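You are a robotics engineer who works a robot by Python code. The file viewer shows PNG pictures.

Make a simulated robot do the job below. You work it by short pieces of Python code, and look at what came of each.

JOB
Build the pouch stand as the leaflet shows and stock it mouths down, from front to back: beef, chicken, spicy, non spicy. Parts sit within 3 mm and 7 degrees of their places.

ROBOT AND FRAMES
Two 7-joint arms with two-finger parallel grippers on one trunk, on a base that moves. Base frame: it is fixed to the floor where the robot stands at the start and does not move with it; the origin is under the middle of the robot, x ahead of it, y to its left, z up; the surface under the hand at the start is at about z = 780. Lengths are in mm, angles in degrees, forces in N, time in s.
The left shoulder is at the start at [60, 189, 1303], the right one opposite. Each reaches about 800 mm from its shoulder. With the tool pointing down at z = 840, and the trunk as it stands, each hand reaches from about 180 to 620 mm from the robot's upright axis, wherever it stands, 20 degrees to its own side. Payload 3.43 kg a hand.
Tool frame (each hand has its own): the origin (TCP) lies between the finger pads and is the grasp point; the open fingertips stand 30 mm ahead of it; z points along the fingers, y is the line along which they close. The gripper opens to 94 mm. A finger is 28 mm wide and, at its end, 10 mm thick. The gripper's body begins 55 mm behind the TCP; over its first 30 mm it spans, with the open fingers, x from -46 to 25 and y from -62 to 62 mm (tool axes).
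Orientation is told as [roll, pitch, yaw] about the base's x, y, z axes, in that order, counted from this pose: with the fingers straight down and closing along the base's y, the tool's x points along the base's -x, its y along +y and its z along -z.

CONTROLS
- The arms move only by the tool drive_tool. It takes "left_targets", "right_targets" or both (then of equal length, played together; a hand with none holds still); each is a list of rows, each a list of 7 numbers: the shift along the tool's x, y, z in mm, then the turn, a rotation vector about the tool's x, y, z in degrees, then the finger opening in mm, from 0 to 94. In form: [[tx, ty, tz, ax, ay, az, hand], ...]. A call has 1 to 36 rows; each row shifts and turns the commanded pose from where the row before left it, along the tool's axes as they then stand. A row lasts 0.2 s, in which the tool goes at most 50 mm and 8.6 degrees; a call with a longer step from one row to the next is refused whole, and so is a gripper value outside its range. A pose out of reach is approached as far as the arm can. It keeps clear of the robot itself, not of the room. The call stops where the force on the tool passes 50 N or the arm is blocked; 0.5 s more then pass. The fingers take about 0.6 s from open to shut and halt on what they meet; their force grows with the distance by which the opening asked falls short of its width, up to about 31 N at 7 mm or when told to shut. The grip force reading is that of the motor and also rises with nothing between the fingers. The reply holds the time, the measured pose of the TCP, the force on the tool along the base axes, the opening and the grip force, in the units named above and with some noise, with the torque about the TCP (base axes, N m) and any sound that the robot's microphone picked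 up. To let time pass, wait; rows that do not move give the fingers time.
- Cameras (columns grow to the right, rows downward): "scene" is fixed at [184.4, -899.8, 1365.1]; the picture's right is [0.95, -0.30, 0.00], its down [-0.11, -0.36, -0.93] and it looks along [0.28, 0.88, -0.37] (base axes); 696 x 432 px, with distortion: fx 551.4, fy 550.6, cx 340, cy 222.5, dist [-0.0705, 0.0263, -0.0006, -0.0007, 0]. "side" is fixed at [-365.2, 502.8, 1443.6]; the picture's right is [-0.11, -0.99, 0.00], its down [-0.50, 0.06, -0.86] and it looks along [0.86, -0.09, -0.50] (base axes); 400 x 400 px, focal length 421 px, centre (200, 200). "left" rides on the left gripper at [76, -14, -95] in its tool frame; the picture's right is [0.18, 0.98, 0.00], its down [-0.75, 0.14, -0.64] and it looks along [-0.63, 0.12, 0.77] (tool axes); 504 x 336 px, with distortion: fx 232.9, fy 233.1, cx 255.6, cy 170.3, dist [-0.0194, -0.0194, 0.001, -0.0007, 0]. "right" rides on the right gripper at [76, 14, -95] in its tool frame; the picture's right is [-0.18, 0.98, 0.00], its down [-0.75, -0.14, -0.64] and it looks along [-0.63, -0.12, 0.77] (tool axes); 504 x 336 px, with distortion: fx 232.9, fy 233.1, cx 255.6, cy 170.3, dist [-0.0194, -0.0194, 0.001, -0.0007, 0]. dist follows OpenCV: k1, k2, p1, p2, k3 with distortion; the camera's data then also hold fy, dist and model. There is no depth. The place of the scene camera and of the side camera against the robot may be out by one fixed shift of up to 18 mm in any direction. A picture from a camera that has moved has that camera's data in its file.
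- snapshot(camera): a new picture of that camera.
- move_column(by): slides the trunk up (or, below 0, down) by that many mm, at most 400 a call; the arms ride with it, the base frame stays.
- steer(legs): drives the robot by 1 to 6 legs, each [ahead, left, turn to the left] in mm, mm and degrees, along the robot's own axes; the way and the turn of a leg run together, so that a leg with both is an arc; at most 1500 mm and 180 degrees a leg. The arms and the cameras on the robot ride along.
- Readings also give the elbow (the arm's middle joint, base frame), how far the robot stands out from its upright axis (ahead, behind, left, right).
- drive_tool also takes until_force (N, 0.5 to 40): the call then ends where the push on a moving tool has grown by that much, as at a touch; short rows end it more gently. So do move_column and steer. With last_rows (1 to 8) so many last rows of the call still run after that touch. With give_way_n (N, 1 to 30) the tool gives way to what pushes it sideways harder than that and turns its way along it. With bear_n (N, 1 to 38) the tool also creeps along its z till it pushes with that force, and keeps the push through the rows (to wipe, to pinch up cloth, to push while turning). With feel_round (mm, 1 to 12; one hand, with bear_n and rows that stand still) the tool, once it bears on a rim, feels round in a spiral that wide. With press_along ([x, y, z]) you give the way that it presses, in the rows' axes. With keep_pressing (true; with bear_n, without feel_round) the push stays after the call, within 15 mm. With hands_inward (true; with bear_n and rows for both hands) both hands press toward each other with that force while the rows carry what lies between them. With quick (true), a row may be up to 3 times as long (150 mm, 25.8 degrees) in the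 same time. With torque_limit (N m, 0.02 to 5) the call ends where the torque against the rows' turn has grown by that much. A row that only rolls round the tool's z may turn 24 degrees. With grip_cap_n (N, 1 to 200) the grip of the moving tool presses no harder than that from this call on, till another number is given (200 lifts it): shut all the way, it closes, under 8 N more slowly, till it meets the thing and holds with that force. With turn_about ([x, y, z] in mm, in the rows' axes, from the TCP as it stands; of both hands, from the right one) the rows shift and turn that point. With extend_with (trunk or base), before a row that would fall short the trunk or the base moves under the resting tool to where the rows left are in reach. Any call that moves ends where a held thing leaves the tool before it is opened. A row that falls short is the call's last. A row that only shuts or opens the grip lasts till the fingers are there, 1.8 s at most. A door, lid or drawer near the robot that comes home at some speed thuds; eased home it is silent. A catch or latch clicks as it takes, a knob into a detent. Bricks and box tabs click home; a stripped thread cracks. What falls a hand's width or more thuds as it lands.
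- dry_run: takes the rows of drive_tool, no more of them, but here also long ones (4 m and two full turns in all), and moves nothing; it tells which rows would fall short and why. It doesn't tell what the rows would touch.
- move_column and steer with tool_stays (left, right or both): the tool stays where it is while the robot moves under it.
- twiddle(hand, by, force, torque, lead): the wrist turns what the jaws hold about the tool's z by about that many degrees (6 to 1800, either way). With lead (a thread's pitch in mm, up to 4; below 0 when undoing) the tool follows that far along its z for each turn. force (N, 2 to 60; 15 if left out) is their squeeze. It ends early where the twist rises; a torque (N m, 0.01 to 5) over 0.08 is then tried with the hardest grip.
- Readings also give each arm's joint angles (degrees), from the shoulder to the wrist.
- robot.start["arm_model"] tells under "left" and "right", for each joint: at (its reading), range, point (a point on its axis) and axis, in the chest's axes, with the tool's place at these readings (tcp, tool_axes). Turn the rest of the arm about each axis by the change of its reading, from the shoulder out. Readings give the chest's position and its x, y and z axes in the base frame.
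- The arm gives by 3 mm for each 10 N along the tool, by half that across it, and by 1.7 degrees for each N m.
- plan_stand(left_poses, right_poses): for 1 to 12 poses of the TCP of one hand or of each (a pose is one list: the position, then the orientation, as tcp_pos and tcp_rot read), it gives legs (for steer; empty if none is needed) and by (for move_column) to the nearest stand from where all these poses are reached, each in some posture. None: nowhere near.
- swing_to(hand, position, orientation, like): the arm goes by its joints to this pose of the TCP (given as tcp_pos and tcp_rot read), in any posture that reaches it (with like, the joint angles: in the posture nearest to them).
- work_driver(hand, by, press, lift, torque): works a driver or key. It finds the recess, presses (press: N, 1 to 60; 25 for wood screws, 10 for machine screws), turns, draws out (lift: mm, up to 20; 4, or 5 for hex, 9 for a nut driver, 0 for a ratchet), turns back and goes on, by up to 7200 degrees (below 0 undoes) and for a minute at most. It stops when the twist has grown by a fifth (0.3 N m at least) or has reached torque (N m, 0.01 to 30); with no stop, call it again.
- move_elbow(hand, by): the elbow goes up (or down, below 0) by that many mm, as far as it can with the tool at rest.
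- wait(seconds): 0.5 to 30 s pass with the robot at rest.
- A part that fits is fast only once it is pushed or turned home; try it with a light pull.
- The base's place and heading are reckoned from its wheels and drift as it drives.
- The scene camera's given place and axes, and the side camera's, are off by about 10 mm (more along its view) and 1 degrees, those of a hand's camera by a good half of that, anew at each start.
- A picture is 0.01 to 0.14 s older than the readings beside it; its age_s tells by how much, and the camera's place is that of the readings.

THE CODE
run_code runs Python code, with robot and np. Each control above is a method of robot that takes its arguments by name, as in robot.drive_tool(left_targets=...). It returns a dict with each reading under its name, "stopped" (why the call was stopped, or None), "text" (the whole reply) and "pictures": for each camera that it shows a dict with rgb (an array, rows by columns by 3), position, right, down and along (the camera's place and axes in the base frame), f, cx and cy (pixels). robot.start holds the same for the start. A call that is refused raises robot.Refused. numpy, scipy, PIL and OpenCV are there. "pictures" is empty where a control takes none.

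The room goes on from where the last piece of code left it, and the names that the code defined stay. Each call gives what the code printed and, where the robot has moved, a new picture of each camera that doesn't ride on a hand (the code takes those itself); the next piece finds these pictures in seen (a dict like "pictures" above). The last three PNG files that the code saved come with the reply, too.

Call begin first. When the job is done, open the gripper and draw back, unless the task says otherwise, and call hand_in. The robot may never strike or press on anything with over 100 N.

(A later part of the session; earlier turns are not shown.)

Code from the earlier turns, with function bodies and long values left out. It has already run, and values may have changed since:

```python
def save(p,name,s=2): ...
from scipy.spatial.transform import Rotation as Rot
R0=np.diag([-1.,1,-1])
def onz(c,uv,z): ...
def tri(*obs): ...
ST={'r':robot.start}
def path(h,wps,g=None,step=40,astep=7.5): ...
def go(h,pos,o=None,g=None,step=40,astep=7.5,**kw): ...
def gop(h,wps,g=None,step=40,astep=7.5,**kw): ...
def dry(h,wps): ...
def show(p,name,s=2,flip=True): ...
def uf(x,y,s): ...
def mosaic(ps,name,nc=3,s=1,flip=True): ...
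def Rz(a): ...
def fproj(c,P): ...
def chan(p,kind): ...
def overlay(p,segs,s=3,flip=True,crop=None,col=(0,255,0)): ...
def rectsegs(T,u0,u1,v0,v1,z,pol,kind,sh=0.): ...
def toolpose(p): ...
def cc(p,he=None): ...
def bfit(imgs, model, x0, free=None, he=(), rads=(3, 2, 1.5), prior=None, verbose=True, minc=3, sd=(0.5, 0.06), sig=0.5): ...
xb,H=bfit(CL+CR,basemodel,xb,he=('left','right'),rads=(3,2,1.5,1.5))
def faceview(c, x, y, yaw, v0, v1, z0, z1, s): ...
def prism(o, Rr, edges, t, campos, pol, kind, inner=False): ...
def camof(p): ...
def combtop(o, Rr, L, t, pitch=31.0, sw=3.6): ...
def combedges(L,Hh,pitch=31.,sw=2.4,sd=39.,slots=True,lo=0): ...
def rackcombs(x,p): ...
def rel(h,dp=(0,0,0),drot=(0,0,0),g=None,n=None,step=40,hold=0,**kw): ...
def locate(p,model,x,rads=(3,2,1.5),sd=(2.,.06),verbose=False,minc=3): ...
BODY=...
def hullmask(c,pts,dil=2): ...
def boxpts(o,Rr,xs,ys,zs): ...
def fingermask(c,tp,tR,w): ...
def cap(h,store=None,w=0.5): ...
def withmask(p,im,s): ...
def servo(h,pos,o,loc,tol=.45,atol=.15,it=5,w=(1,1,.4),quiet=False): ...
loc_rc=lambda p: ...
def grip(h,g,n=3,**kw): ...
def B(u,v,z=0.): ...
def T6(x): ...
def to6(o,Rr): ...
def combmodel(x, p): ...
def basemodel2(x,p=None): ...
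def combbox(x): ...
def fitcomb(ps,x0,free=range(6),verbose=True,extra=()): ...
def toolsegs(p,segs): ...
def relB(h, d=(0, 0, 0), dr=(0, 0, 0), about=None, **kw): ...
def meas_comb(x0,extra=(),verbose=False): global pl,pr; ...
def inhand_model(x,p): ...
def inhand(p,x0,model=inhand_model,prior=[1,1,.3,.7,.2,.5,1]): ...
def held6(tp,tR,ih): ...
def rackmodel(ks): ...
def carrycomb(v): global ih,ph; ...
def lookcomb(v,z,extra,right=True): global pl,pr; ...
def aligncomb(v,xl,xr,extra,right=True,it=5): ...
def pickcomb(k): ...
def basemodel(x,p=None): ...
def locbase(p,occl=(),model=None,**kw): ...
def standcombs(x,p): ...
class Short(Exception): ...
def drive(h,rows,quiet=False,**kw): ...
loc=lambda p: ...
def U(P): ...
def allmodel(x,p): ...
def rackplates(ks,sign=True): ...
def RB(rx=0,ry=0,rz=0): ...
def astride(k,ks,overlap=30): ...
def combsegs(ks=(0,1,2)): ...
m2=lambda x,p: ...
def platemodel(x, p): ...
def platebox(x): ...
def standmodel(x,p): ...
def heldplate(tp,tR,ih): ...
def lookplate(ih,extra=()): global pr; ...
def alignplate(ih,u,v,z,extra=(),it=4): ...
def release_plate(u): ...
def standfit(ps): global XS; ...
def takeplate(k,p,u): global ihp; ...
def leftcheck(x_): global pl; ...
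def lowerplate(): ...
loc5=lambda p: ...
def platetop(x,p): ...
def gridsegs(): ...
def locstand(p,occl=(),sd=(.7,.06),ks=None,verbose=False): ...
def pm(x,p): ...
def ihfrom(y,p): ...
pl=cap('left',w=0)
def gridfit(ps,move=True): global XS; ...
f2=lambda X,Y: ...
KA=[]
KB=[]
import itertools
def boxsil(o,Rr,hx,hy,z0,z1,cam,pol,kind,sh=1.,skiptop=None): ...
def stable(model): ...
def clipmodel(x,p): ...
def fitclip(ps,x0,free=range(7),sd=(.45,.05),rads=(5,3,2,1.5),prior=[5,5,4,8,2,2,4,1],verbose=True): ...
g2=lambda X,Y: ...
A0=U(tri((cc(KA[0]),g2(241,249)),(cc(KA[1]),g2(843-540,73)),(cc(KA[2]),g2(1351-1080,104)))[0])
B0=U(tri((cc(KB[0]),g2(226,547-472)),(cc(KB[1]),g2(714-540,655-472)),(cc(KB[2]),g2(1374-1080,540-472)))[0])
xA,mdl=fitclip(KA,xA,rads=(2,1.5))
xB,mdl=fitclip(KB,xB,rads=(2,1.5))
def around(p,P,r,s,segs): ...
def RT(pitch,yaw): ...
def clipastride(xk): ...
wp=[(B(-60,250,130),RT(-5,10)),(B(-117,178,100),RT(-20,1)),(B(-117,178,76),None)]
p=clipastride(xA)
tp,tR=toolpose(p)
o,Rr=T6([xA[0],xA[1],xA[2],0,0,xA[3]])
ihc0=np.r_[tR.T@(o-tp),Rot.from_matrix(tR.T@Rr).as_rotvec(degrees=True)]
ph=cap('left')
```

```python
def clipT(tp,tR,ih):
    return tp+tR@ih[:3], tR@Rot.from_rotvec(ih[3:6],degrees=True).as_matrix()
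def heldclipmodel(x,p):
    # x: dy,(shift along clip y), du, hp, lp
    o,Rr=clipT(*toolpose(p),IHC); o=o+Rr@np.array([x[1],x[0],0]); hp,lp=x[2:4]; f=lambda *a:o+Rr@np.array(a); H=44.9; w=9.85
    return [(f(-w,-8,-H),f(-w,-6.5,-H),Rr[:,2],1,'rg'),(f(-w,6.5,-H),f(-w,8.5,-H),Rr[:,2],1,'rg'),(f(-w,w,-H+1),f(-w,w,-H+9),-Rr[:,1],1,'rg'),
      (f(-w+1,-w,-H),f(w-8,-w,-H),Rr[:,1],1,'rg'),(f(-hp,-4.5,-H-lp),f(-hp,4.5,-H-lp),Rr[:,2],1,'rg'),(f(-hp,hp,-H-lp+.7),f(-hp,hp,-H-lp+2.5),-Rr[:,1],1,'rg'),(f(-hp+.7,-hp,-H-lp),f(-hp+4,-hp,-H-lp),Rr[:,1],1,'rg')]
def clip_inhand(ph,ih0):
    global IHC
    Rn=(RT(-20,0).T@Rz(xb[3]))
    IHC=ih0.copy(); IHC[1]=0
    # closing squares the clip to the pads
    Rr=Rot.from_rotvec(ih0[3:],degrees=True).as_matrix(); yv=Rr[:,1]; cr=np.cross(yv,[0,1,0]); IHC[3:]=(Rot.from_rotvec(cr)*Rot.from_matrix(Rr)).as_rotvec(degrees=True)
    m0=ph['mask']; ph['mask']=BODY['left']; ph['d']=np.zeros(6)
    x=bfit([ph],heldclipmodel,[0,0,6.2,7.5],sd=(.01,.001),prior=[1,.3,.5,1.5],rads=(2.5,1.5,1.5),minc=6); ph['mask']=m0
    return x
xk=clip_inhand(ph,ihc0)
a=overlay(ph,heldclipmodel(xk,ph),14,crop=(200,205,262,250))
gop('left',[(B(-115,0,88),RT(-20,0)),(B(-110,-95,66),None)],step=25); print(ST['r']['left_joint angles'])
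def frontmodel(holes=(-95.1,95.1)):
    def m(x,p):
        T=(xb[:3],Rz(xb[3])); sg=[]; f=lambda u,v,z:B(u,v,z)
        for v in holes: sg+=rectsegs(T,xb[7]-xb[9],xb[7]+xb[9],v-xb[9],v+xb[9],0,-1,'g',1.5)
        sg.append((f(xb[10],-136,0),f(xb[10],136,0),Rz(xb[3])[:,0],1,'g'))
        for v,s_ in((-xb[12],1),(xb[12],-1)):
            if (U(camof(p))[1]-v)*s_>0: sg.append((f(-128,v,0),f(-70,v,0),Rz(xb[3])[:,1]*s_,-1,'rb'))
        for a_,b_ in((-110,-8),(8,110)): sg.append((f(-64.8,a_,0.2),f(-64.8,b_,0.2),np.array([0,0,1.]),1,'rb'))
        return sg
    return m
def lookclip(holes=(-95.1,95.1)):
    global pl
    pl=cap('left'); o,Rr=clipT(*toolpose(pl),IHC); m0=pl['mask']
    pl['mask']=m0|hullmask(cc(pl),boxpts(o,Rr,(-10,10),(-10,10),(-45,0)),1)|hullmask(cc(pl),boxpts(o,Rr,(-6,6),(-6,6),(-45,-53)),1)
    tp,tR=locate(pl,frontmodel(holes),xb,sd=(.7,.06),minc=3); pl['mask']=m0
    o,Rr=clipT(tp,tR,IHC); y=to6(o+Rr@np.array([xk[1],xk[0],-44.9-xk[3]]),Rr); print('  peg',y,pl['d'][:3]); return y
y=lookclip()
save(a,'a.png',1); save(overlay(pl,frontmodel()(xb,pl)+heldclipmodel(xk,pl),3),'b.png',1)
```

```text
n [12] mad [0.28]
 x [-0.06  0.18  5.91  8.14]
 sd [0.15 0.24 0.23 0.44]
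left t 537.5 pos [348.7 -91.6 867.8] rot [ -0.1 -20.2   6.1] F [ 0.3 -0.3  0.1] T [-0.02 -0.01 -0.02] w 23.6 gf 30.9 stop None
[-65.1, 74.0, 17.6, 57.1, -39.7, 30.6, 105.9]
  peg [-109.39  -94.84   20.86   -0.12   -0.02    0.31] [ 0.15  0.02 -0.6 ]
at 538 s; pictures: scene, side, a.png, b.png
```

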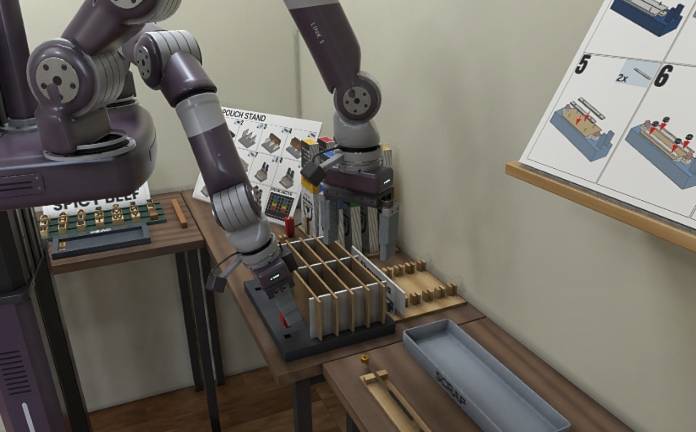

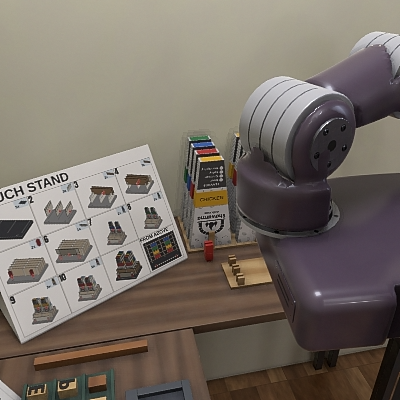

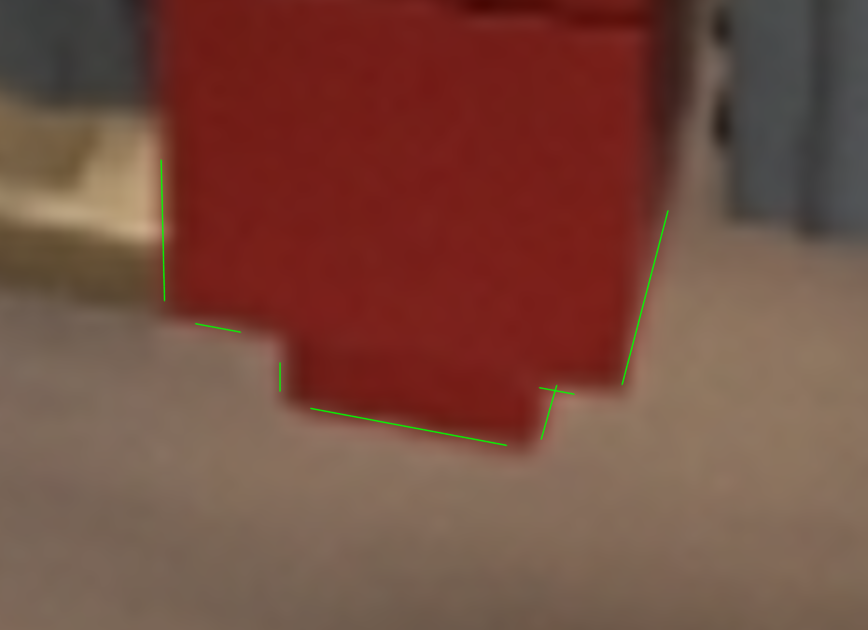

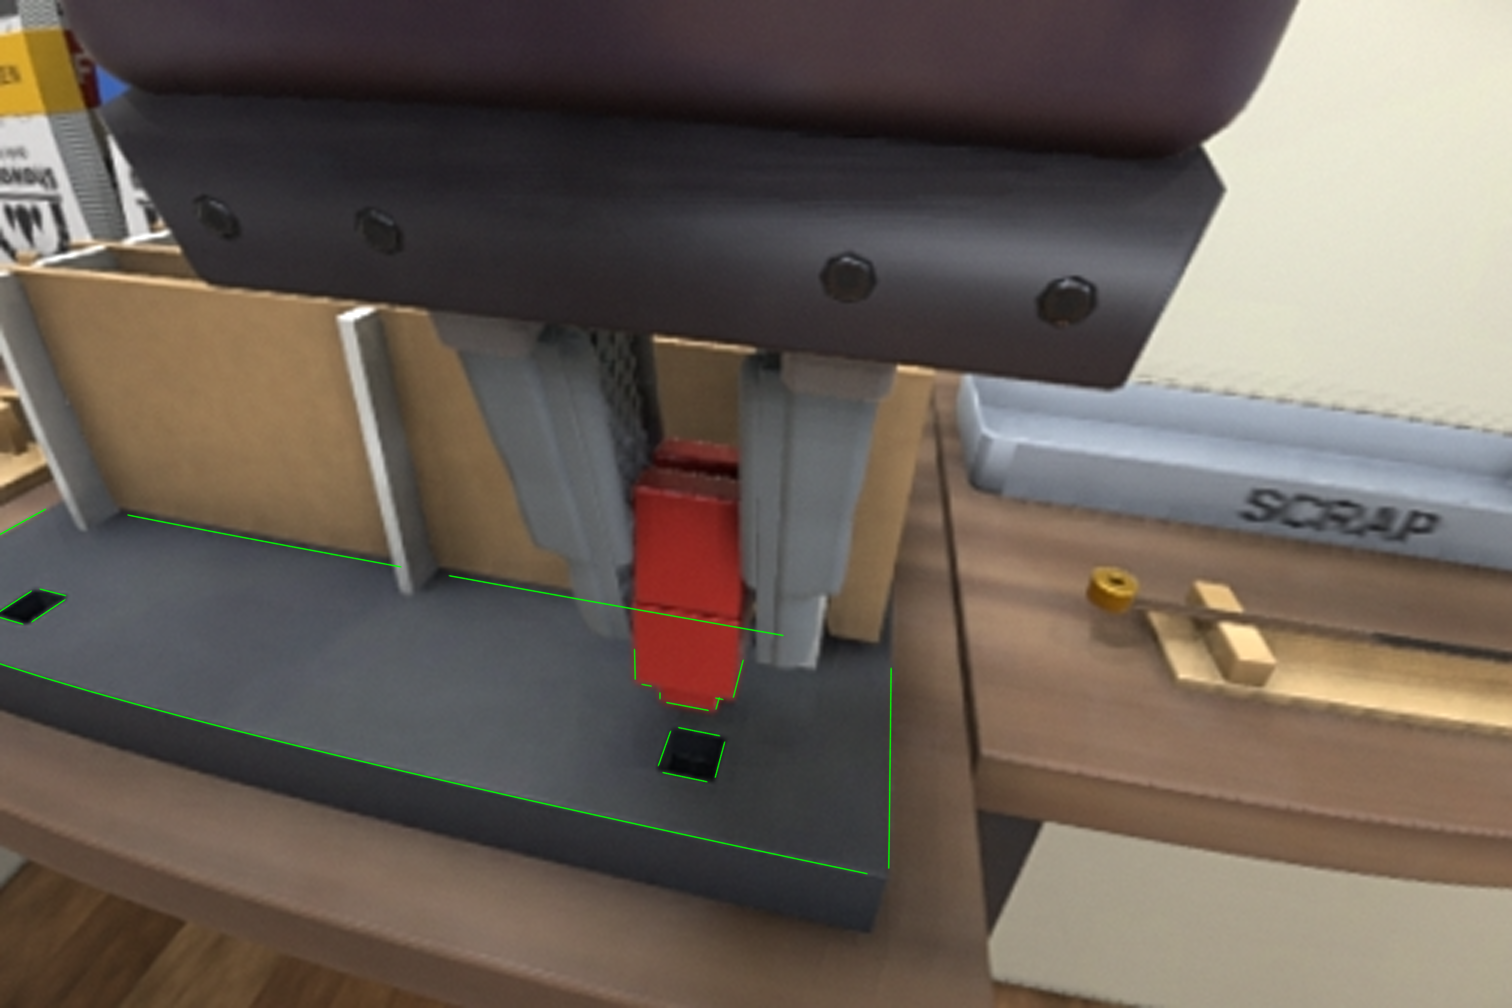

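```python
def alignclip(y,v,holes=(-95.1,95.1)):
    for i in range(6):
        e=np.array([-110,v,3])-y[:3]; er=-y[3:6]
        if i>0 and abs(e[0])<.35 and abs(e[1])<.35: break
        if i>0: e[2]=0; e*=.8; er*=0
        relB('left',e,er,about=B(*y[:3]),step=6,quiet=True); y=lookclip(holes)
    return y
y=alignclip(y,-95.1)
r=relB('left',(0,0,-15),step=1.5,until_force=6)
y=lookclip(); show(pl,'a.png',2)
```

```text
peg [-107.17  -95.76    0.51   -0.16    0.05   -0.21] [ 2.5  -0.28 -2.45]
  peg [-110.84  -94.82    1.41   -0.1     0.06   -0.2 ] [ 1.79  0.11 -1.33]
  peg [-110.79  -94.85    1.29   -0.1     0.06   -0.2 ] [ 1.84  0.08 -1.49]
  peg [-108.93  -95.14    0.4    -0.16   -0.05   -0.22] [ 2.39 -0.39 -2.  ]
  peg [-108.83  -95.14    0.26   -0.16   -0.05   -0.22] [ 2.39 -0.44 -2.04]
  peg [-110.18  -95.45    0.65   -0.13   -0.03   -0.17] [ 2.42  0.13 -1.78]
left t 545.3 pos [346.7 -91.8 847.7] rot [  0.  -20.2   5.6] F [ 0.1 -0.5  0.9] T [-0.04 -0.02  0.02] w 23.6 gf 30.8 stop stopped in row 4 (left hand): the force on the tool changed by as much as was asked; the commanded pose now lies on the row's line, as far along as the tool got
  peg [-111.74  -94.57    0.85   -0.07    0.05   -0.13] [ 1.09 -0.05 -0.32]
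at 546 s; pictures: scene, side, a.png
```

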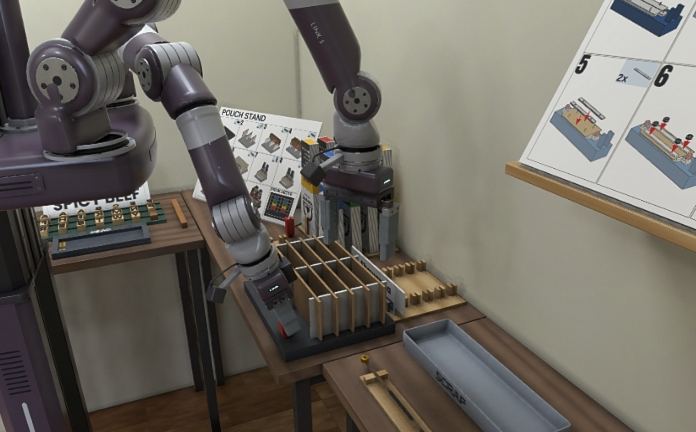

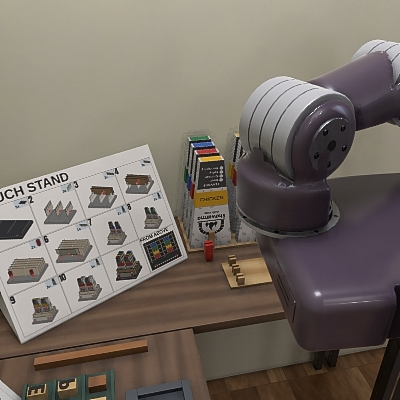

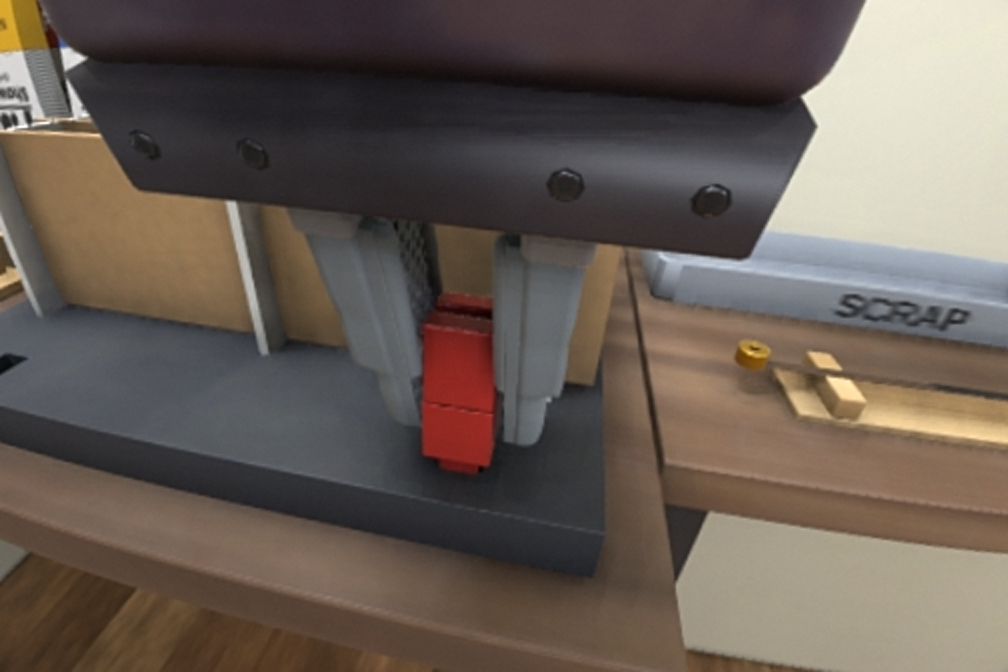

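```python
relB('left',(2.2,-.3,15),step=5,quiet=True)
def alignclip(v,holes=(-95.1,95.1)):
    for i in range(6):
        y=lookclip(holes); e=np.array([-110,v,16])-y[:3]
        if abs(e[0])<.35 and abs(e[1])<.35 and abs(e[2])<3: break
        if abs(e[2])<3: e[2]=0
        relB('left',e*(1 if i==0 else .8),step=6,quiet=True)
    return y
y=alignclip(-95.1)
r=relB('left',(0,0,-28),step=2,until_force=5)
pl=cap('left'); o,Rr=clipT(*toolpose(pl),IHC); print(to6(o+Rr@np.array([xk[1],xk[0],-44.9-xk[3]]),Rr)); show(pl,'a.png',2)
```

```text
peg [-108.17  -95.33   13.17   -0.15    0.03   -0.2 ] [ 1.63  0.44 -2.05]
  peg [-111.61  -95.06   15.39   -0.02   -0.03   -0.12] [ 0.82  0.26 -0.69]
  peg [-110.05  -95.22   14.69    0.     -0.02   -0.14] [ 0.53  0.12 -0.76]
left t 552.8 pos [348.3 -93.3 839.9] rot [  0.  -20.1   5.6] F [2.5 0.5 0.7] T [ 0.01 -0.15 -0.01] w 23.6 gf 30.7 stop stopped in row 14 (left hand): the force on the tool changed by as much as was asked; the commanded pose now lies on the row's line, as far along as the tool got
[-109.99  -95.2    -7.72    0.06   -0.25   -0.26]
at 553 s; pictures: scene, side, a.png
```

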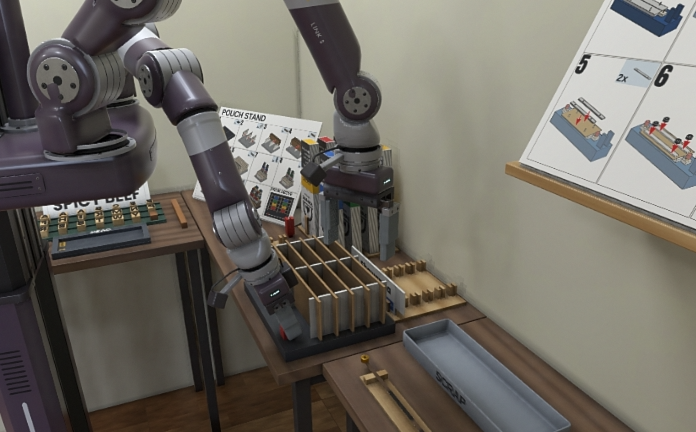

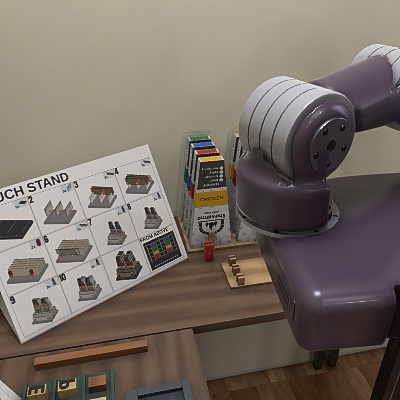

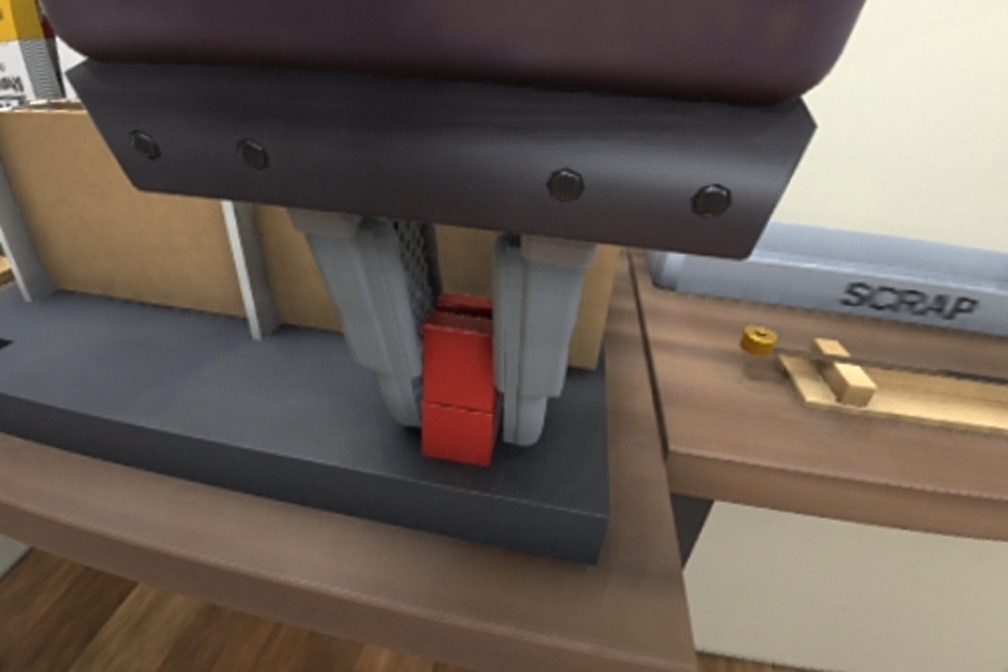

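```python
drive('left',[[0,0,0,0,0,0,g] for g in (24,28,34,40,40)],quiet=True)
relB('left',(0,0,45),step=10,quiet=True); relB('left',(0,0,60),quiet=True)
wp=[(B(-60,100,160),RT(0,0)),(B(-20,300,140),RT(0,0)),(B(30,362,90),RT(-20,-2)),(B(56.5,366,76),None)]
r=robot.dry_run(left_targets=path('left',wp+[(B(56.5,366,26),None),(B(50,366,80),None)],None,60,10)); print(r['text'])
```

```text
every row is in reach
at 557 s; pictures: scene, side
```

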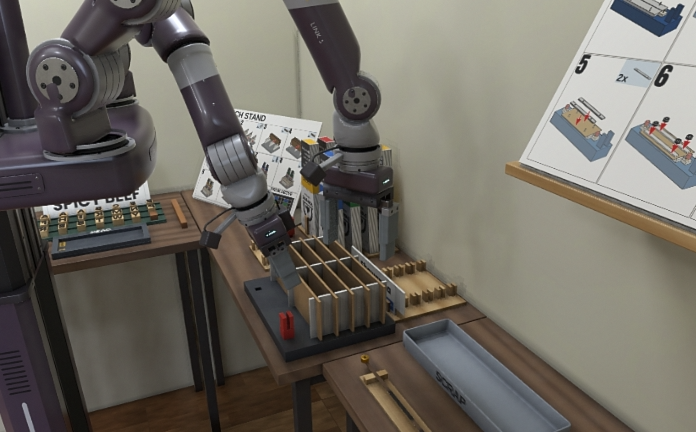

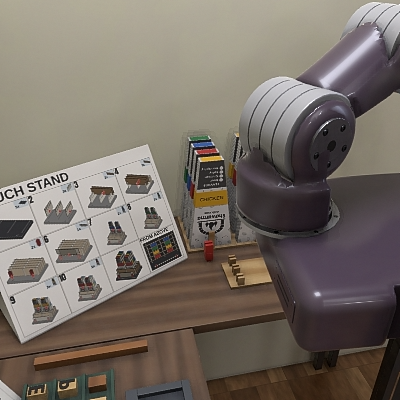

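```python
a,b=cc(KB[0]),cc(KB[1])
print('post foot',U(onz(b,g2(759-540,645-472),xb[2]-14.5)),U(onz(b,g2(786-540,648-472),xb[2]-14.5)))
print('pouch foot',U(onz(b,g2(687-540,624-472),xb[2]-14.5)),U(onz(b,g2(871-540,650-472),xb[2]-14.5)))
print('board',U(onz(b,g2(671-540,632-472),xb[2]-14.5)),'leaflet corner',U(onz(a,g2(143,582-472),xb[2]-20)))
gop('left',wp[:3],g=36,step=25); print(ST['r']['left_joint angles'])
p=cap('left'); show(p,'a.png',2)
```

```text
post foot [ 94.99 356.91 -14.5 ] [ 95.9  341.25 -14.5 ]
pouch foot [101.53 402.73 -14.5 ] [103.66 293.46 -14.5 ]
board [ 94.13 410.04 -14.5 ] leaflet corner [ 73.62 418.39 -20.  ]
left t 562.0 pos [437.4 376.4 892.8] rot [  0.2 -20.3   4.3] F [-0.2  0.  -0.7] T [-0.01 -0.01 -0.02] w 36.2 gf 0.2 stop None
[6.6, 15.4, 94.8, 53.1, -9.9, -3.7, 8.0]
at 562 s; pictures: scene, side, a.png
```

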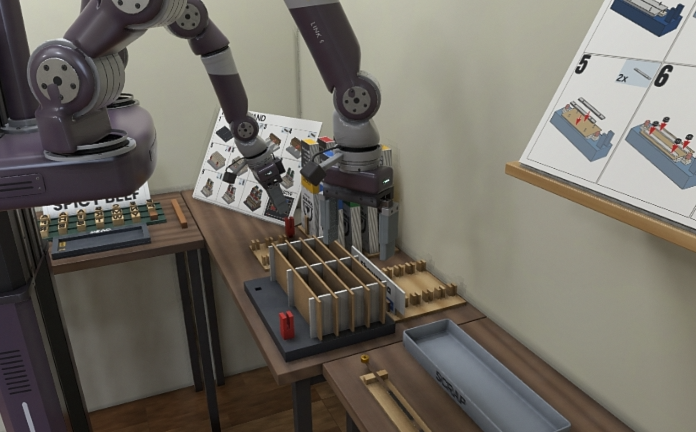

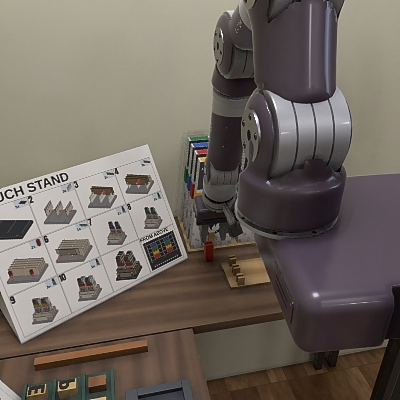

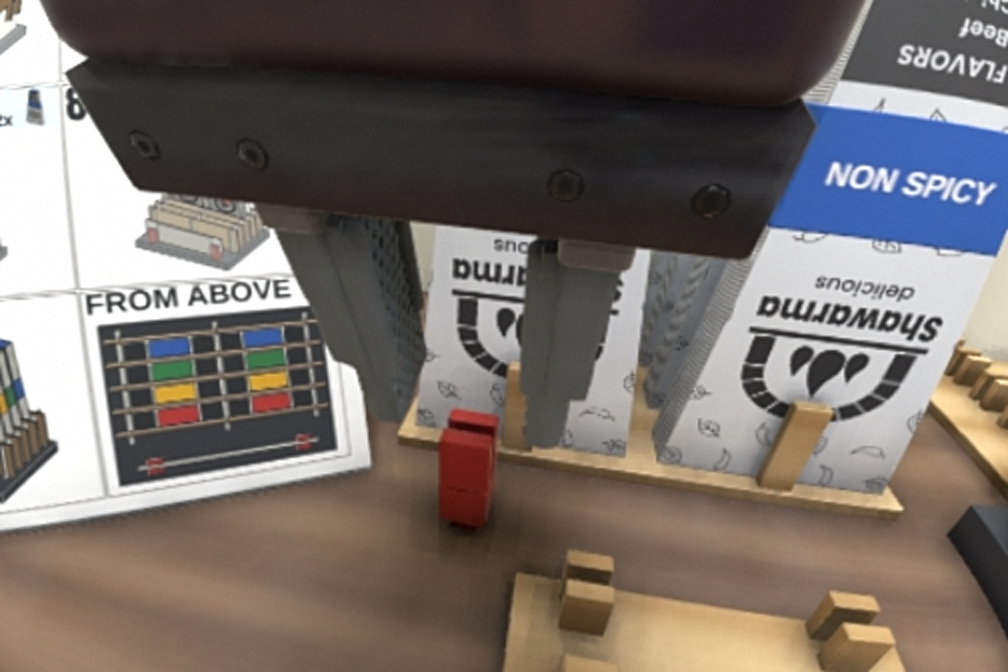

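```python
go('left',B(56.5,366,76),RT(-20,-2.2),step=15)
xB[4:7]=xA[4:7]
p=clipastride(xB); save(overlay(p,mdl(xB,p),2),'a.png',1)
tp,tR=toolpose(p); o,Rr=T6([xB[0],xB[1],xB[2],0,0,xB[3]]); ihc0=np.r_[tR.T@(o-tp),Rot.from_matrix(tR.T@Rr).as_rotvec(degrees=True)]; print(ihc0)
grip('left',0,5)
relB('left',(-5,0,40),step=10); relB('left',(-50,-20,35),step=20)
ph=cap('left'); xk=clip_inhand(ph,ihc0); save(overlay(ph,heldclipmodel(xk,ph),14,crop=(200,205,262,250)),'b.png',1); print(ST['r']['left_joint angles'])
wp=[(B(-60,230,130),RT(-20,0)),(B(-112,110,100),None),(B(-110,95,66),None)]
r=robot.dry_run(left_targets=path('left',wp+[(B(-110,95,39),None)],None,30,10)); print(r['text'])
```

```text
left t 564.2 pos [468.  382.3 875. ] rot [ -0.1 -19.9   3.3] F [-0.4  0.4  0.1] T [ 0.   -0.03  0.01] w 36.2 gf 0.1 stop None
  err [-1.08  1.27  0.5 ] [ 0.09 -0.17  0.39]
  err [-0.36 -0.07 -0.49] [ 0.13 -0.18 -0.19]
left t 568.2 pos [465.7 382.1 826.2] rot [ -0.1 -19.8   4. ] F [-0.5  0.7  0.3] T [ 0.03 -0.01 -0.04] w 36.2 gf 0.1 stop None
  err [0.51 0.62 0.04] [ 0.12 -0.22 -0.27]
  err [-0.53  0.    0.08] [-0.24  0.37 -0.27]
  err [-0.31  1.49  0.05] [0.31 0.17 0.45]
  err [ 0.6  -0.99 -0.31] [-0.21  0.21 -0.09]
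[  -2.47   -1.01   -5.16    0.07 -159.78   -0.3 ]
left t 573.3 pos [466.9 384.7 827.2] rot [  0.3 -20.3   3.8] F [ 0.3 -0.1 -0.4] T [-0.01 -0.01 -0.02] w 23.9 gf 30.6 stop None
left t 574.8 pos [461.  385.2 865.9] rot [  0.3 -20.3   3.8] F [-0.8  0.   0.4] T [0.01 0.   0.01] w 23.9 gf 30.8 stop None
left t 576.0 pos [415.3 358.5 901. ] rot [  0.2 -19.8   3.8] F [-0.1  0.  -0.8] T [ 0.01 -0.02 -0.01] w 23.9 gf 31.3 stop None
 n [12] mad [0.24]
 x [-0.65 -0.04  6.32  8.37]
 sd [0.16 0.21 0.34 0.52]
[3.5, 18.0, 83.5, 70.9, 1.1, -12.3, -0.5]
every row is in reach
at 576 s; pictures: scene, side, a.png, b.png
```

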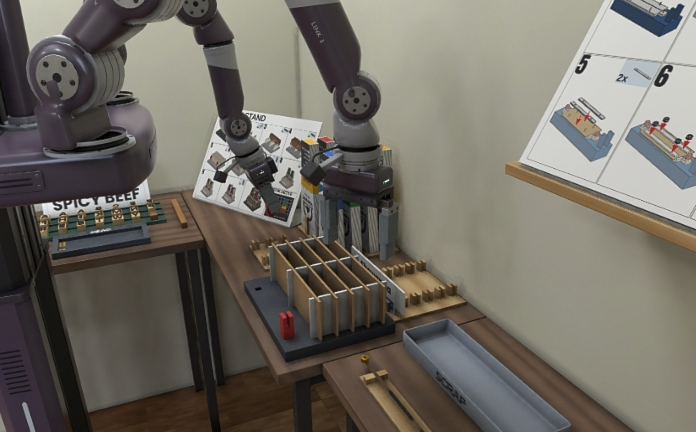

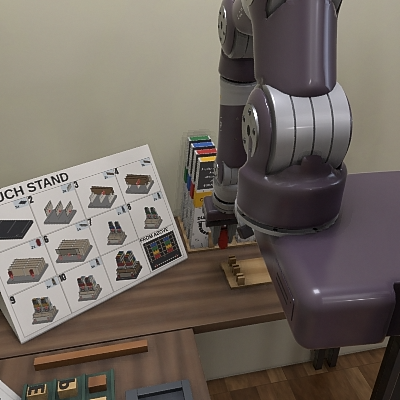

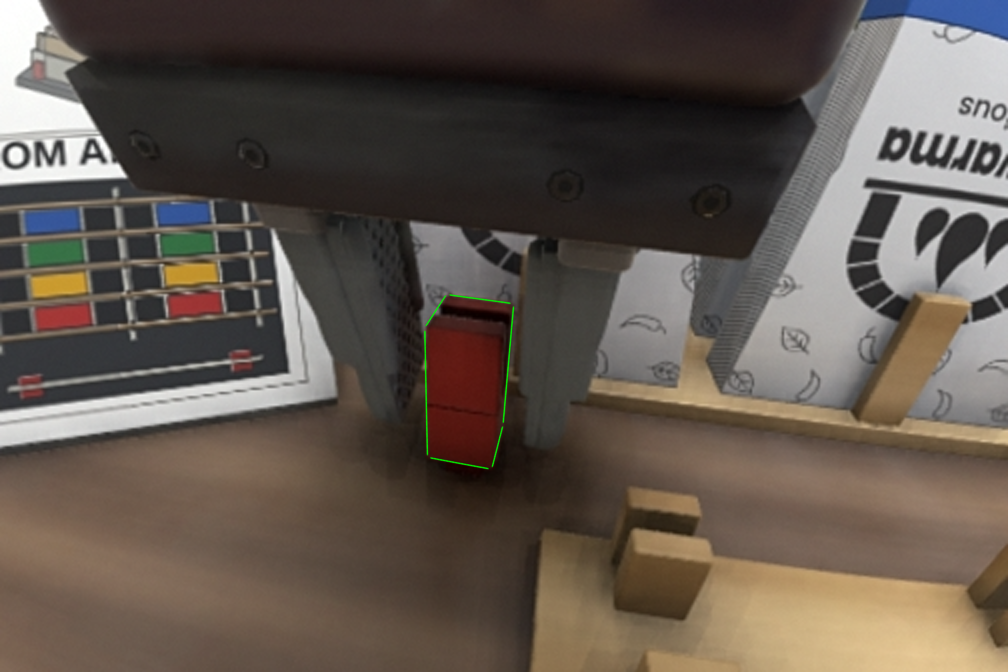

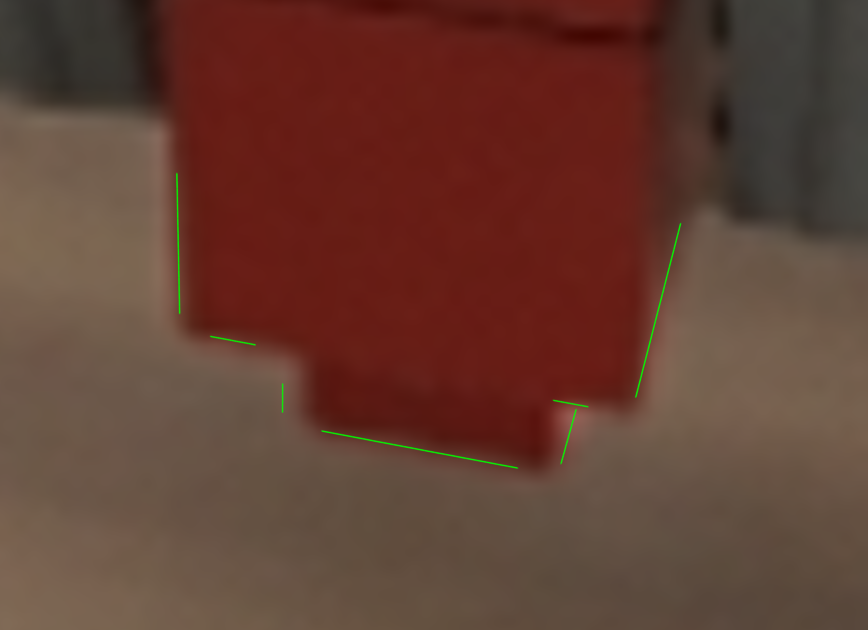

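```python
xk=np.array([-.85,0,5.9,8.1])
gop('left',wp,step=25); print(ST['r']['left_joint angles'])
def alignclip(v,holes=(-95.1,95.1),z=18):
    for i in range(6):
        y=lookclip(holes); e=np.array([-110,v,z])-y[:3]
        if abs(e[0])<.35 and abs(e[1])<.35 and abs(e[2])<3: break
        if abs(e[2])<3: e[2]=0
        relB('left',e*(1 if i==0 else .8),step=6,quiet=True)
    return y
y=alignclip(95.1,(95.1,))
save(overlay(pl,frontmodel()(xb,pl)+heldclipmodel(xk,pl),3),'b.png',1)
if np.abs(y[:2]-[-110,95.1]).max()<.6:
    r=relB('left',(0,0,-31),step=2,until_force=5)
    pl=cap('left'); o,Rr=clipT(*toolpose(pl),IHC); print(to6(o+Rr@np.array([xk[1],xk[0],-44.9-xk[3]]),Rr)); show(pl,'a.png',2)
```

```text
left t 579.7 pos [327.6  97.  867.5] rot [  0.  -20.1   5.8] F [0.1 0.2 0.3] T [-0.01 -0.03 -0.01] w 23.9 gf 31.6 stop None
[-54.0, 43.2, 55.9, 78.3, 66.4, -19.0, -6.6]
  peg [-108.72   96.67   14.91    0.11    0.23   -0.04] [ 2.24  2.38 -4.38]
  peg [-110.16   95.99   18.34    0.08    0.22   -0.05] [ 1.9   2.85 -4.11]
  peg [-110.15   96.01   18.36    0.08    0.22   -0.05] [ 1.91  2.87 -4.08]
  peg [-109.39   94.93   18.62    0.1     0.23   -0.06] [ 1.31  2.92 -4.21]
  peg [-109.41   94.93   18.64    0.1     0.23   -0.07] [ 1.28  2.91 -4.19]
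  peg [-110.55   94.64   19.      0.1     0.27   -0.07] [ 2.28  2.26 -4.24]
left t 589.2 pos [325.7  93.7 848.2] rot [  0.  -20.1   5.8] F [ 0.5  0.  -1.2] T [-0.03 -0.01  0.03] w 23.9 gf 31.1 stop stopped in row 14 (left hand): the force on the tool changed by as much as was asked; the commanded pose now lies on the row's line, as far along as the tool got
[-113.22   92.03    0.31   -0.01    0.16   -0.08]
at 590 s; pictures: scene, side, b.png, a.png
```

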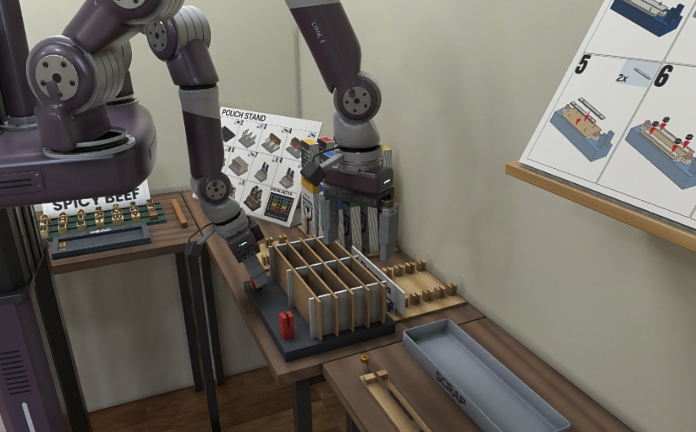

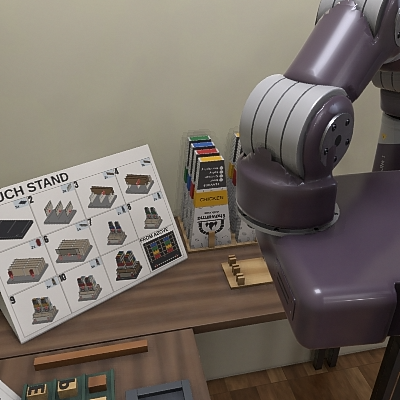

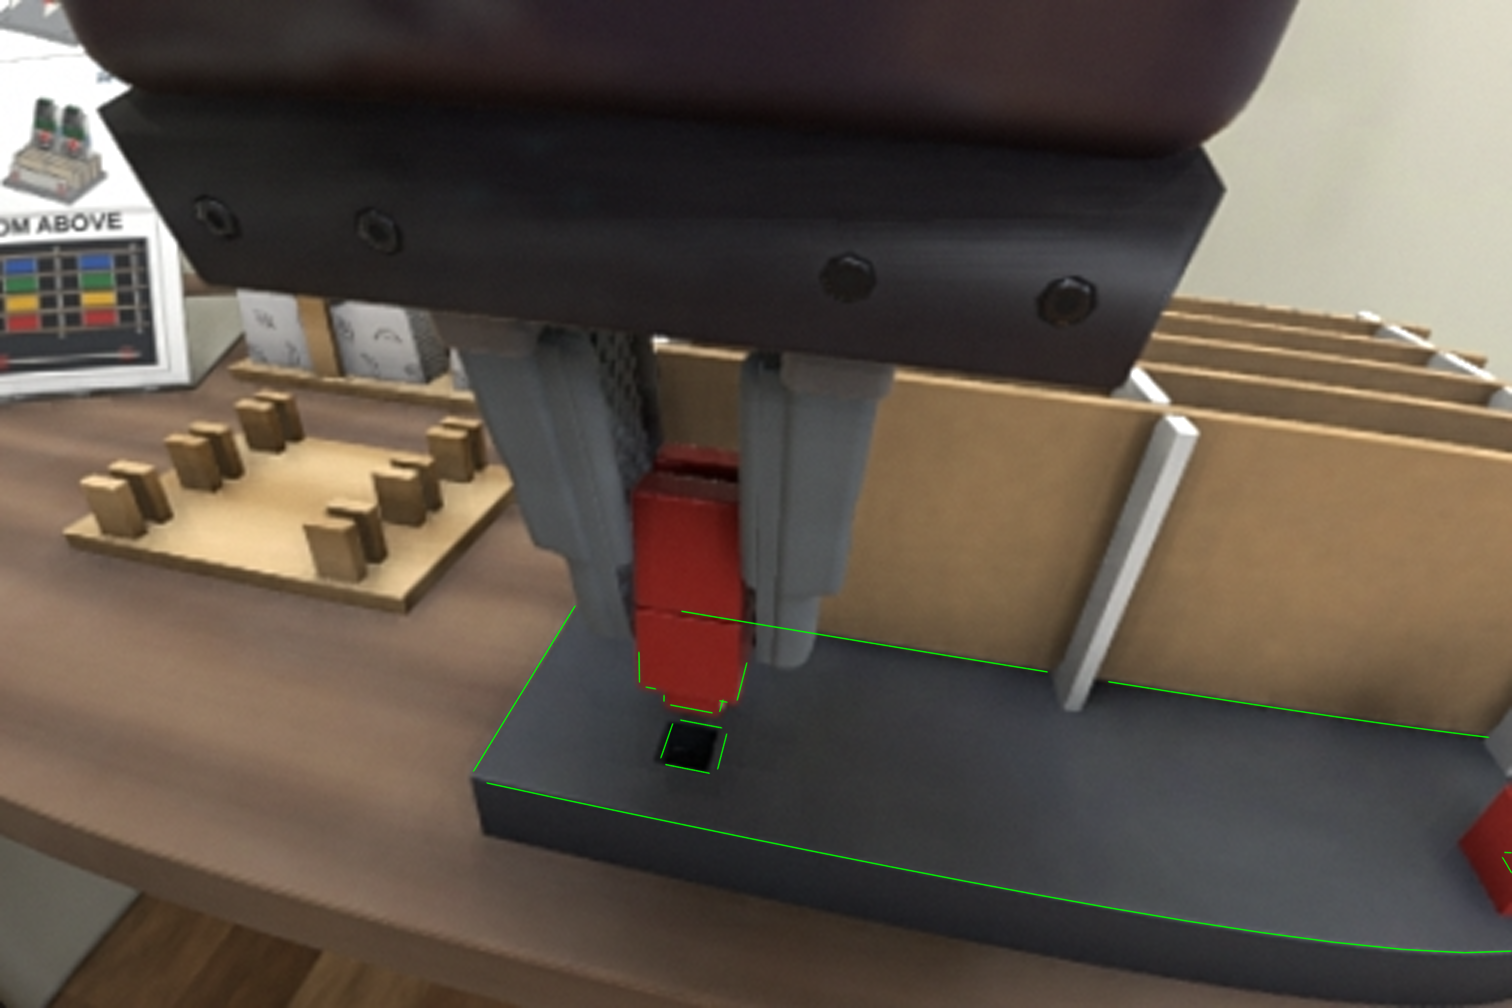

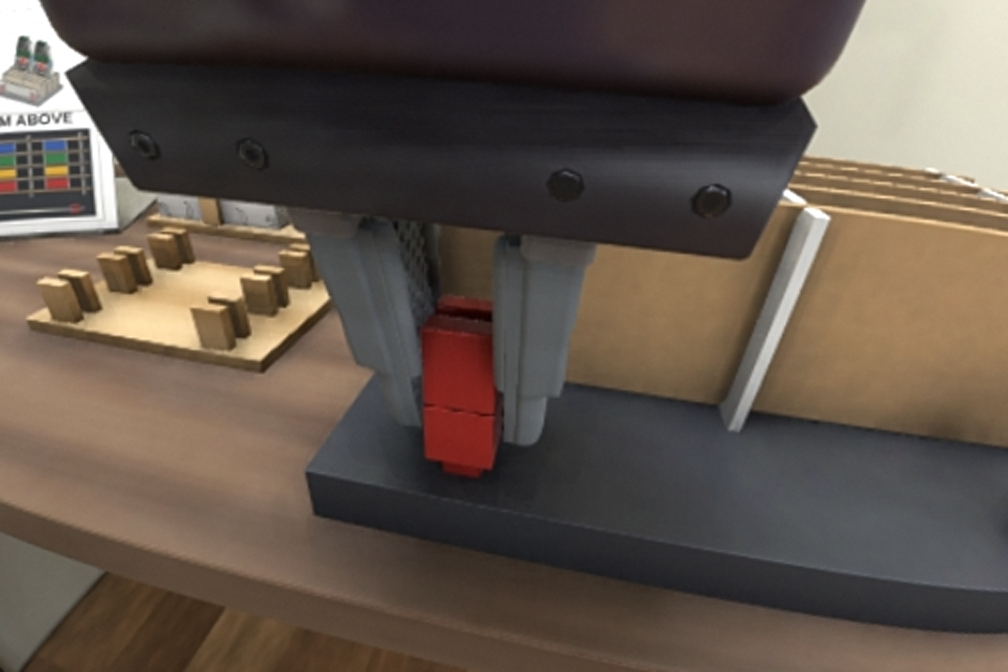

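```python
def frontmodel(holes=(-95.1,95.1)):
    def m(x,p):
        T=(xb[:3],Rz(xb[3])); sg=[]
        for v in holes: sg+=rectsegs(T,xb[7]-xb[9],xb[7]+xb[9],v-xb[9],v+xb[9],0,-1,'g',1.5)
        return sg
    return m
relB('left',(3.2,3,18),step=5,quiet=True)
y=alignclip(95.1,(95.1,))
save(overlay(pl,frontmodel()(xb,pl)+heldclipmodel(xk,pl),10,crop=(190,205,270,275)),'b.png',1)
if np.abs(y[:2]-[-110,95.1]).max()<.6 and np.abs(pl['d'][:3]).max()<1.6:
    r=relB('left',(0,0,-31),step=2,until_force=5)
    pl=cap('left'); o,Rr=clipT(*toolpose(pl),IHC); print(to6(o+Rr@np.array([xk[1],xk[0],-44.9-xk[3]]),Rr)); show(pl,'a.png',2)
```

```text
peg [-110.94   95.46   18.04   -0.01    0.11   -0.03] [-0.61  0.31 -0.28]
  peg [-109.75   95.6    18.71   -0.02    0.19   -0.08] [-0.75 -0.02 -0.43]
  peg [-109.62   95.07   18.56   -0.02    0.12   -0.1 ] [-0.51 -0.37 -0.34]
  peg [-110.93   94.67   19.06    0.03    0.11   -0.05] [-0.46  0.29 -0.15]
  peg [-109.49   94.78   18.38    0.01    0.13   -0.06] [-0.07  0.03  0.14]
  peg [-109.59   95.52   18.43    0.03    0.17   -0.06] [-0.68  0.43 -0.28]
left t 599.2 pos [328.7  97.7 848.8] rot [  0.1 -20.1   5.8] F [-0.4  1.   1.5] T [ 0.03 -0.01  0.02] w 23.9 gf 31.0 stop stopped in row 11 (left hand): the force on the tool changed by as much as was asked; the commanded pose now lies on the row's line, as far along as the tool got
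[-110.4    95.53    1.01    0.01    0.11   -0.14]
at 600 s; pictures: scene, side, b.png, a.png
```

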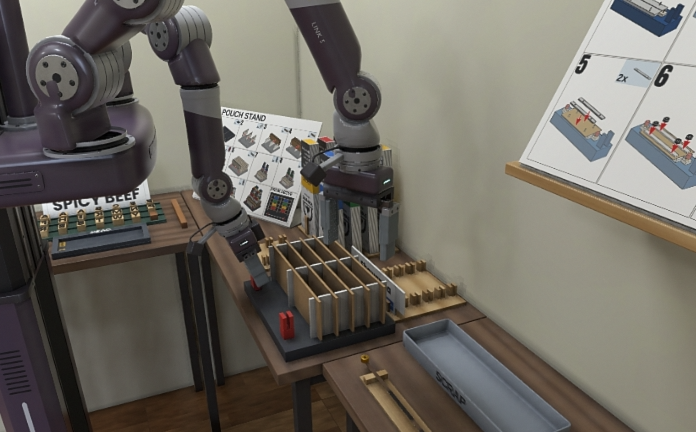

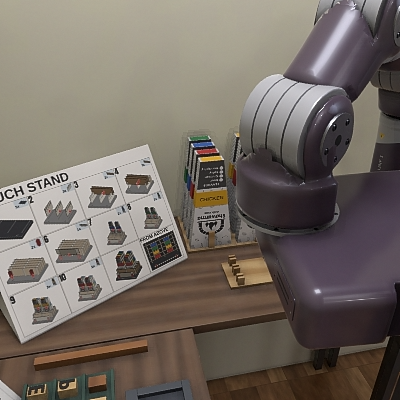

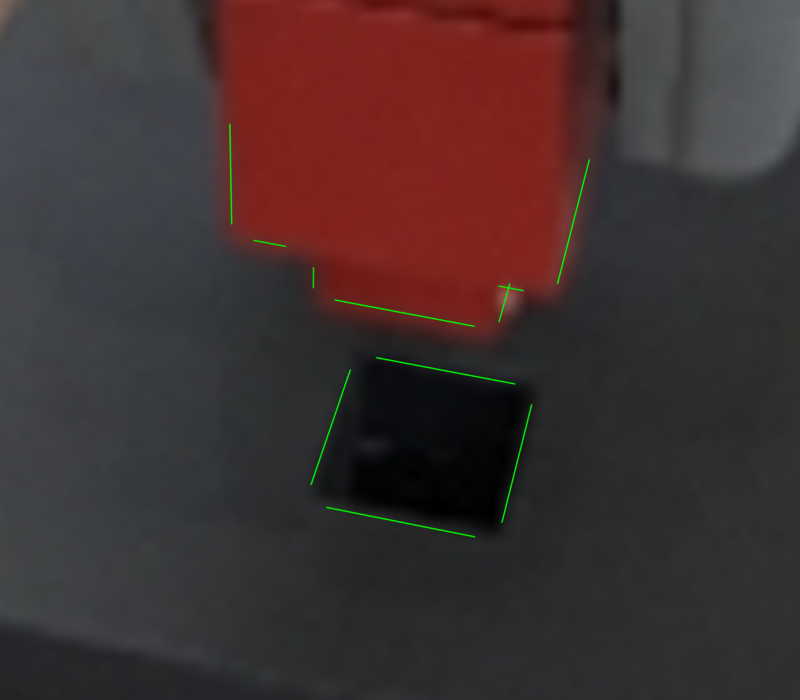

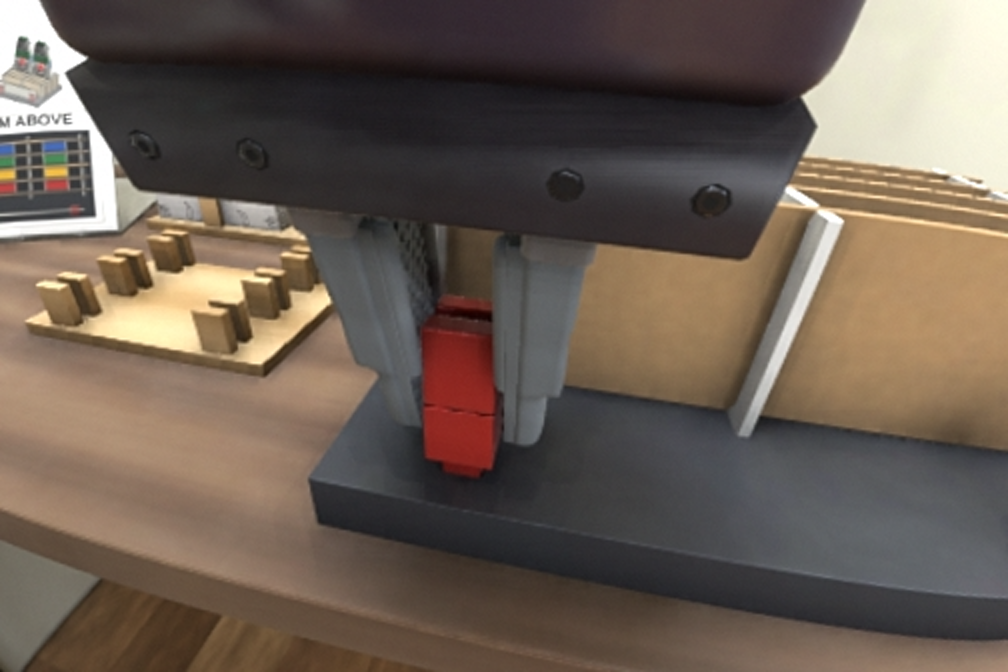

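```python
im=overlay(pl,[],14,crop=(200,210,262,255)); im=(255*(im/255.)**.6).astype(np.uint8)
im2=overlay(pl,frontmodel()(xb,pl)+heldclipmodel(xk,pl),14,crop=(200,210,262,255)); im2=(255*(im2/255.)**.6).astype(np.uint8)
mosaic([im,im2],'a.png',2)
```

```text
at 600 s; pictures: a.png
```

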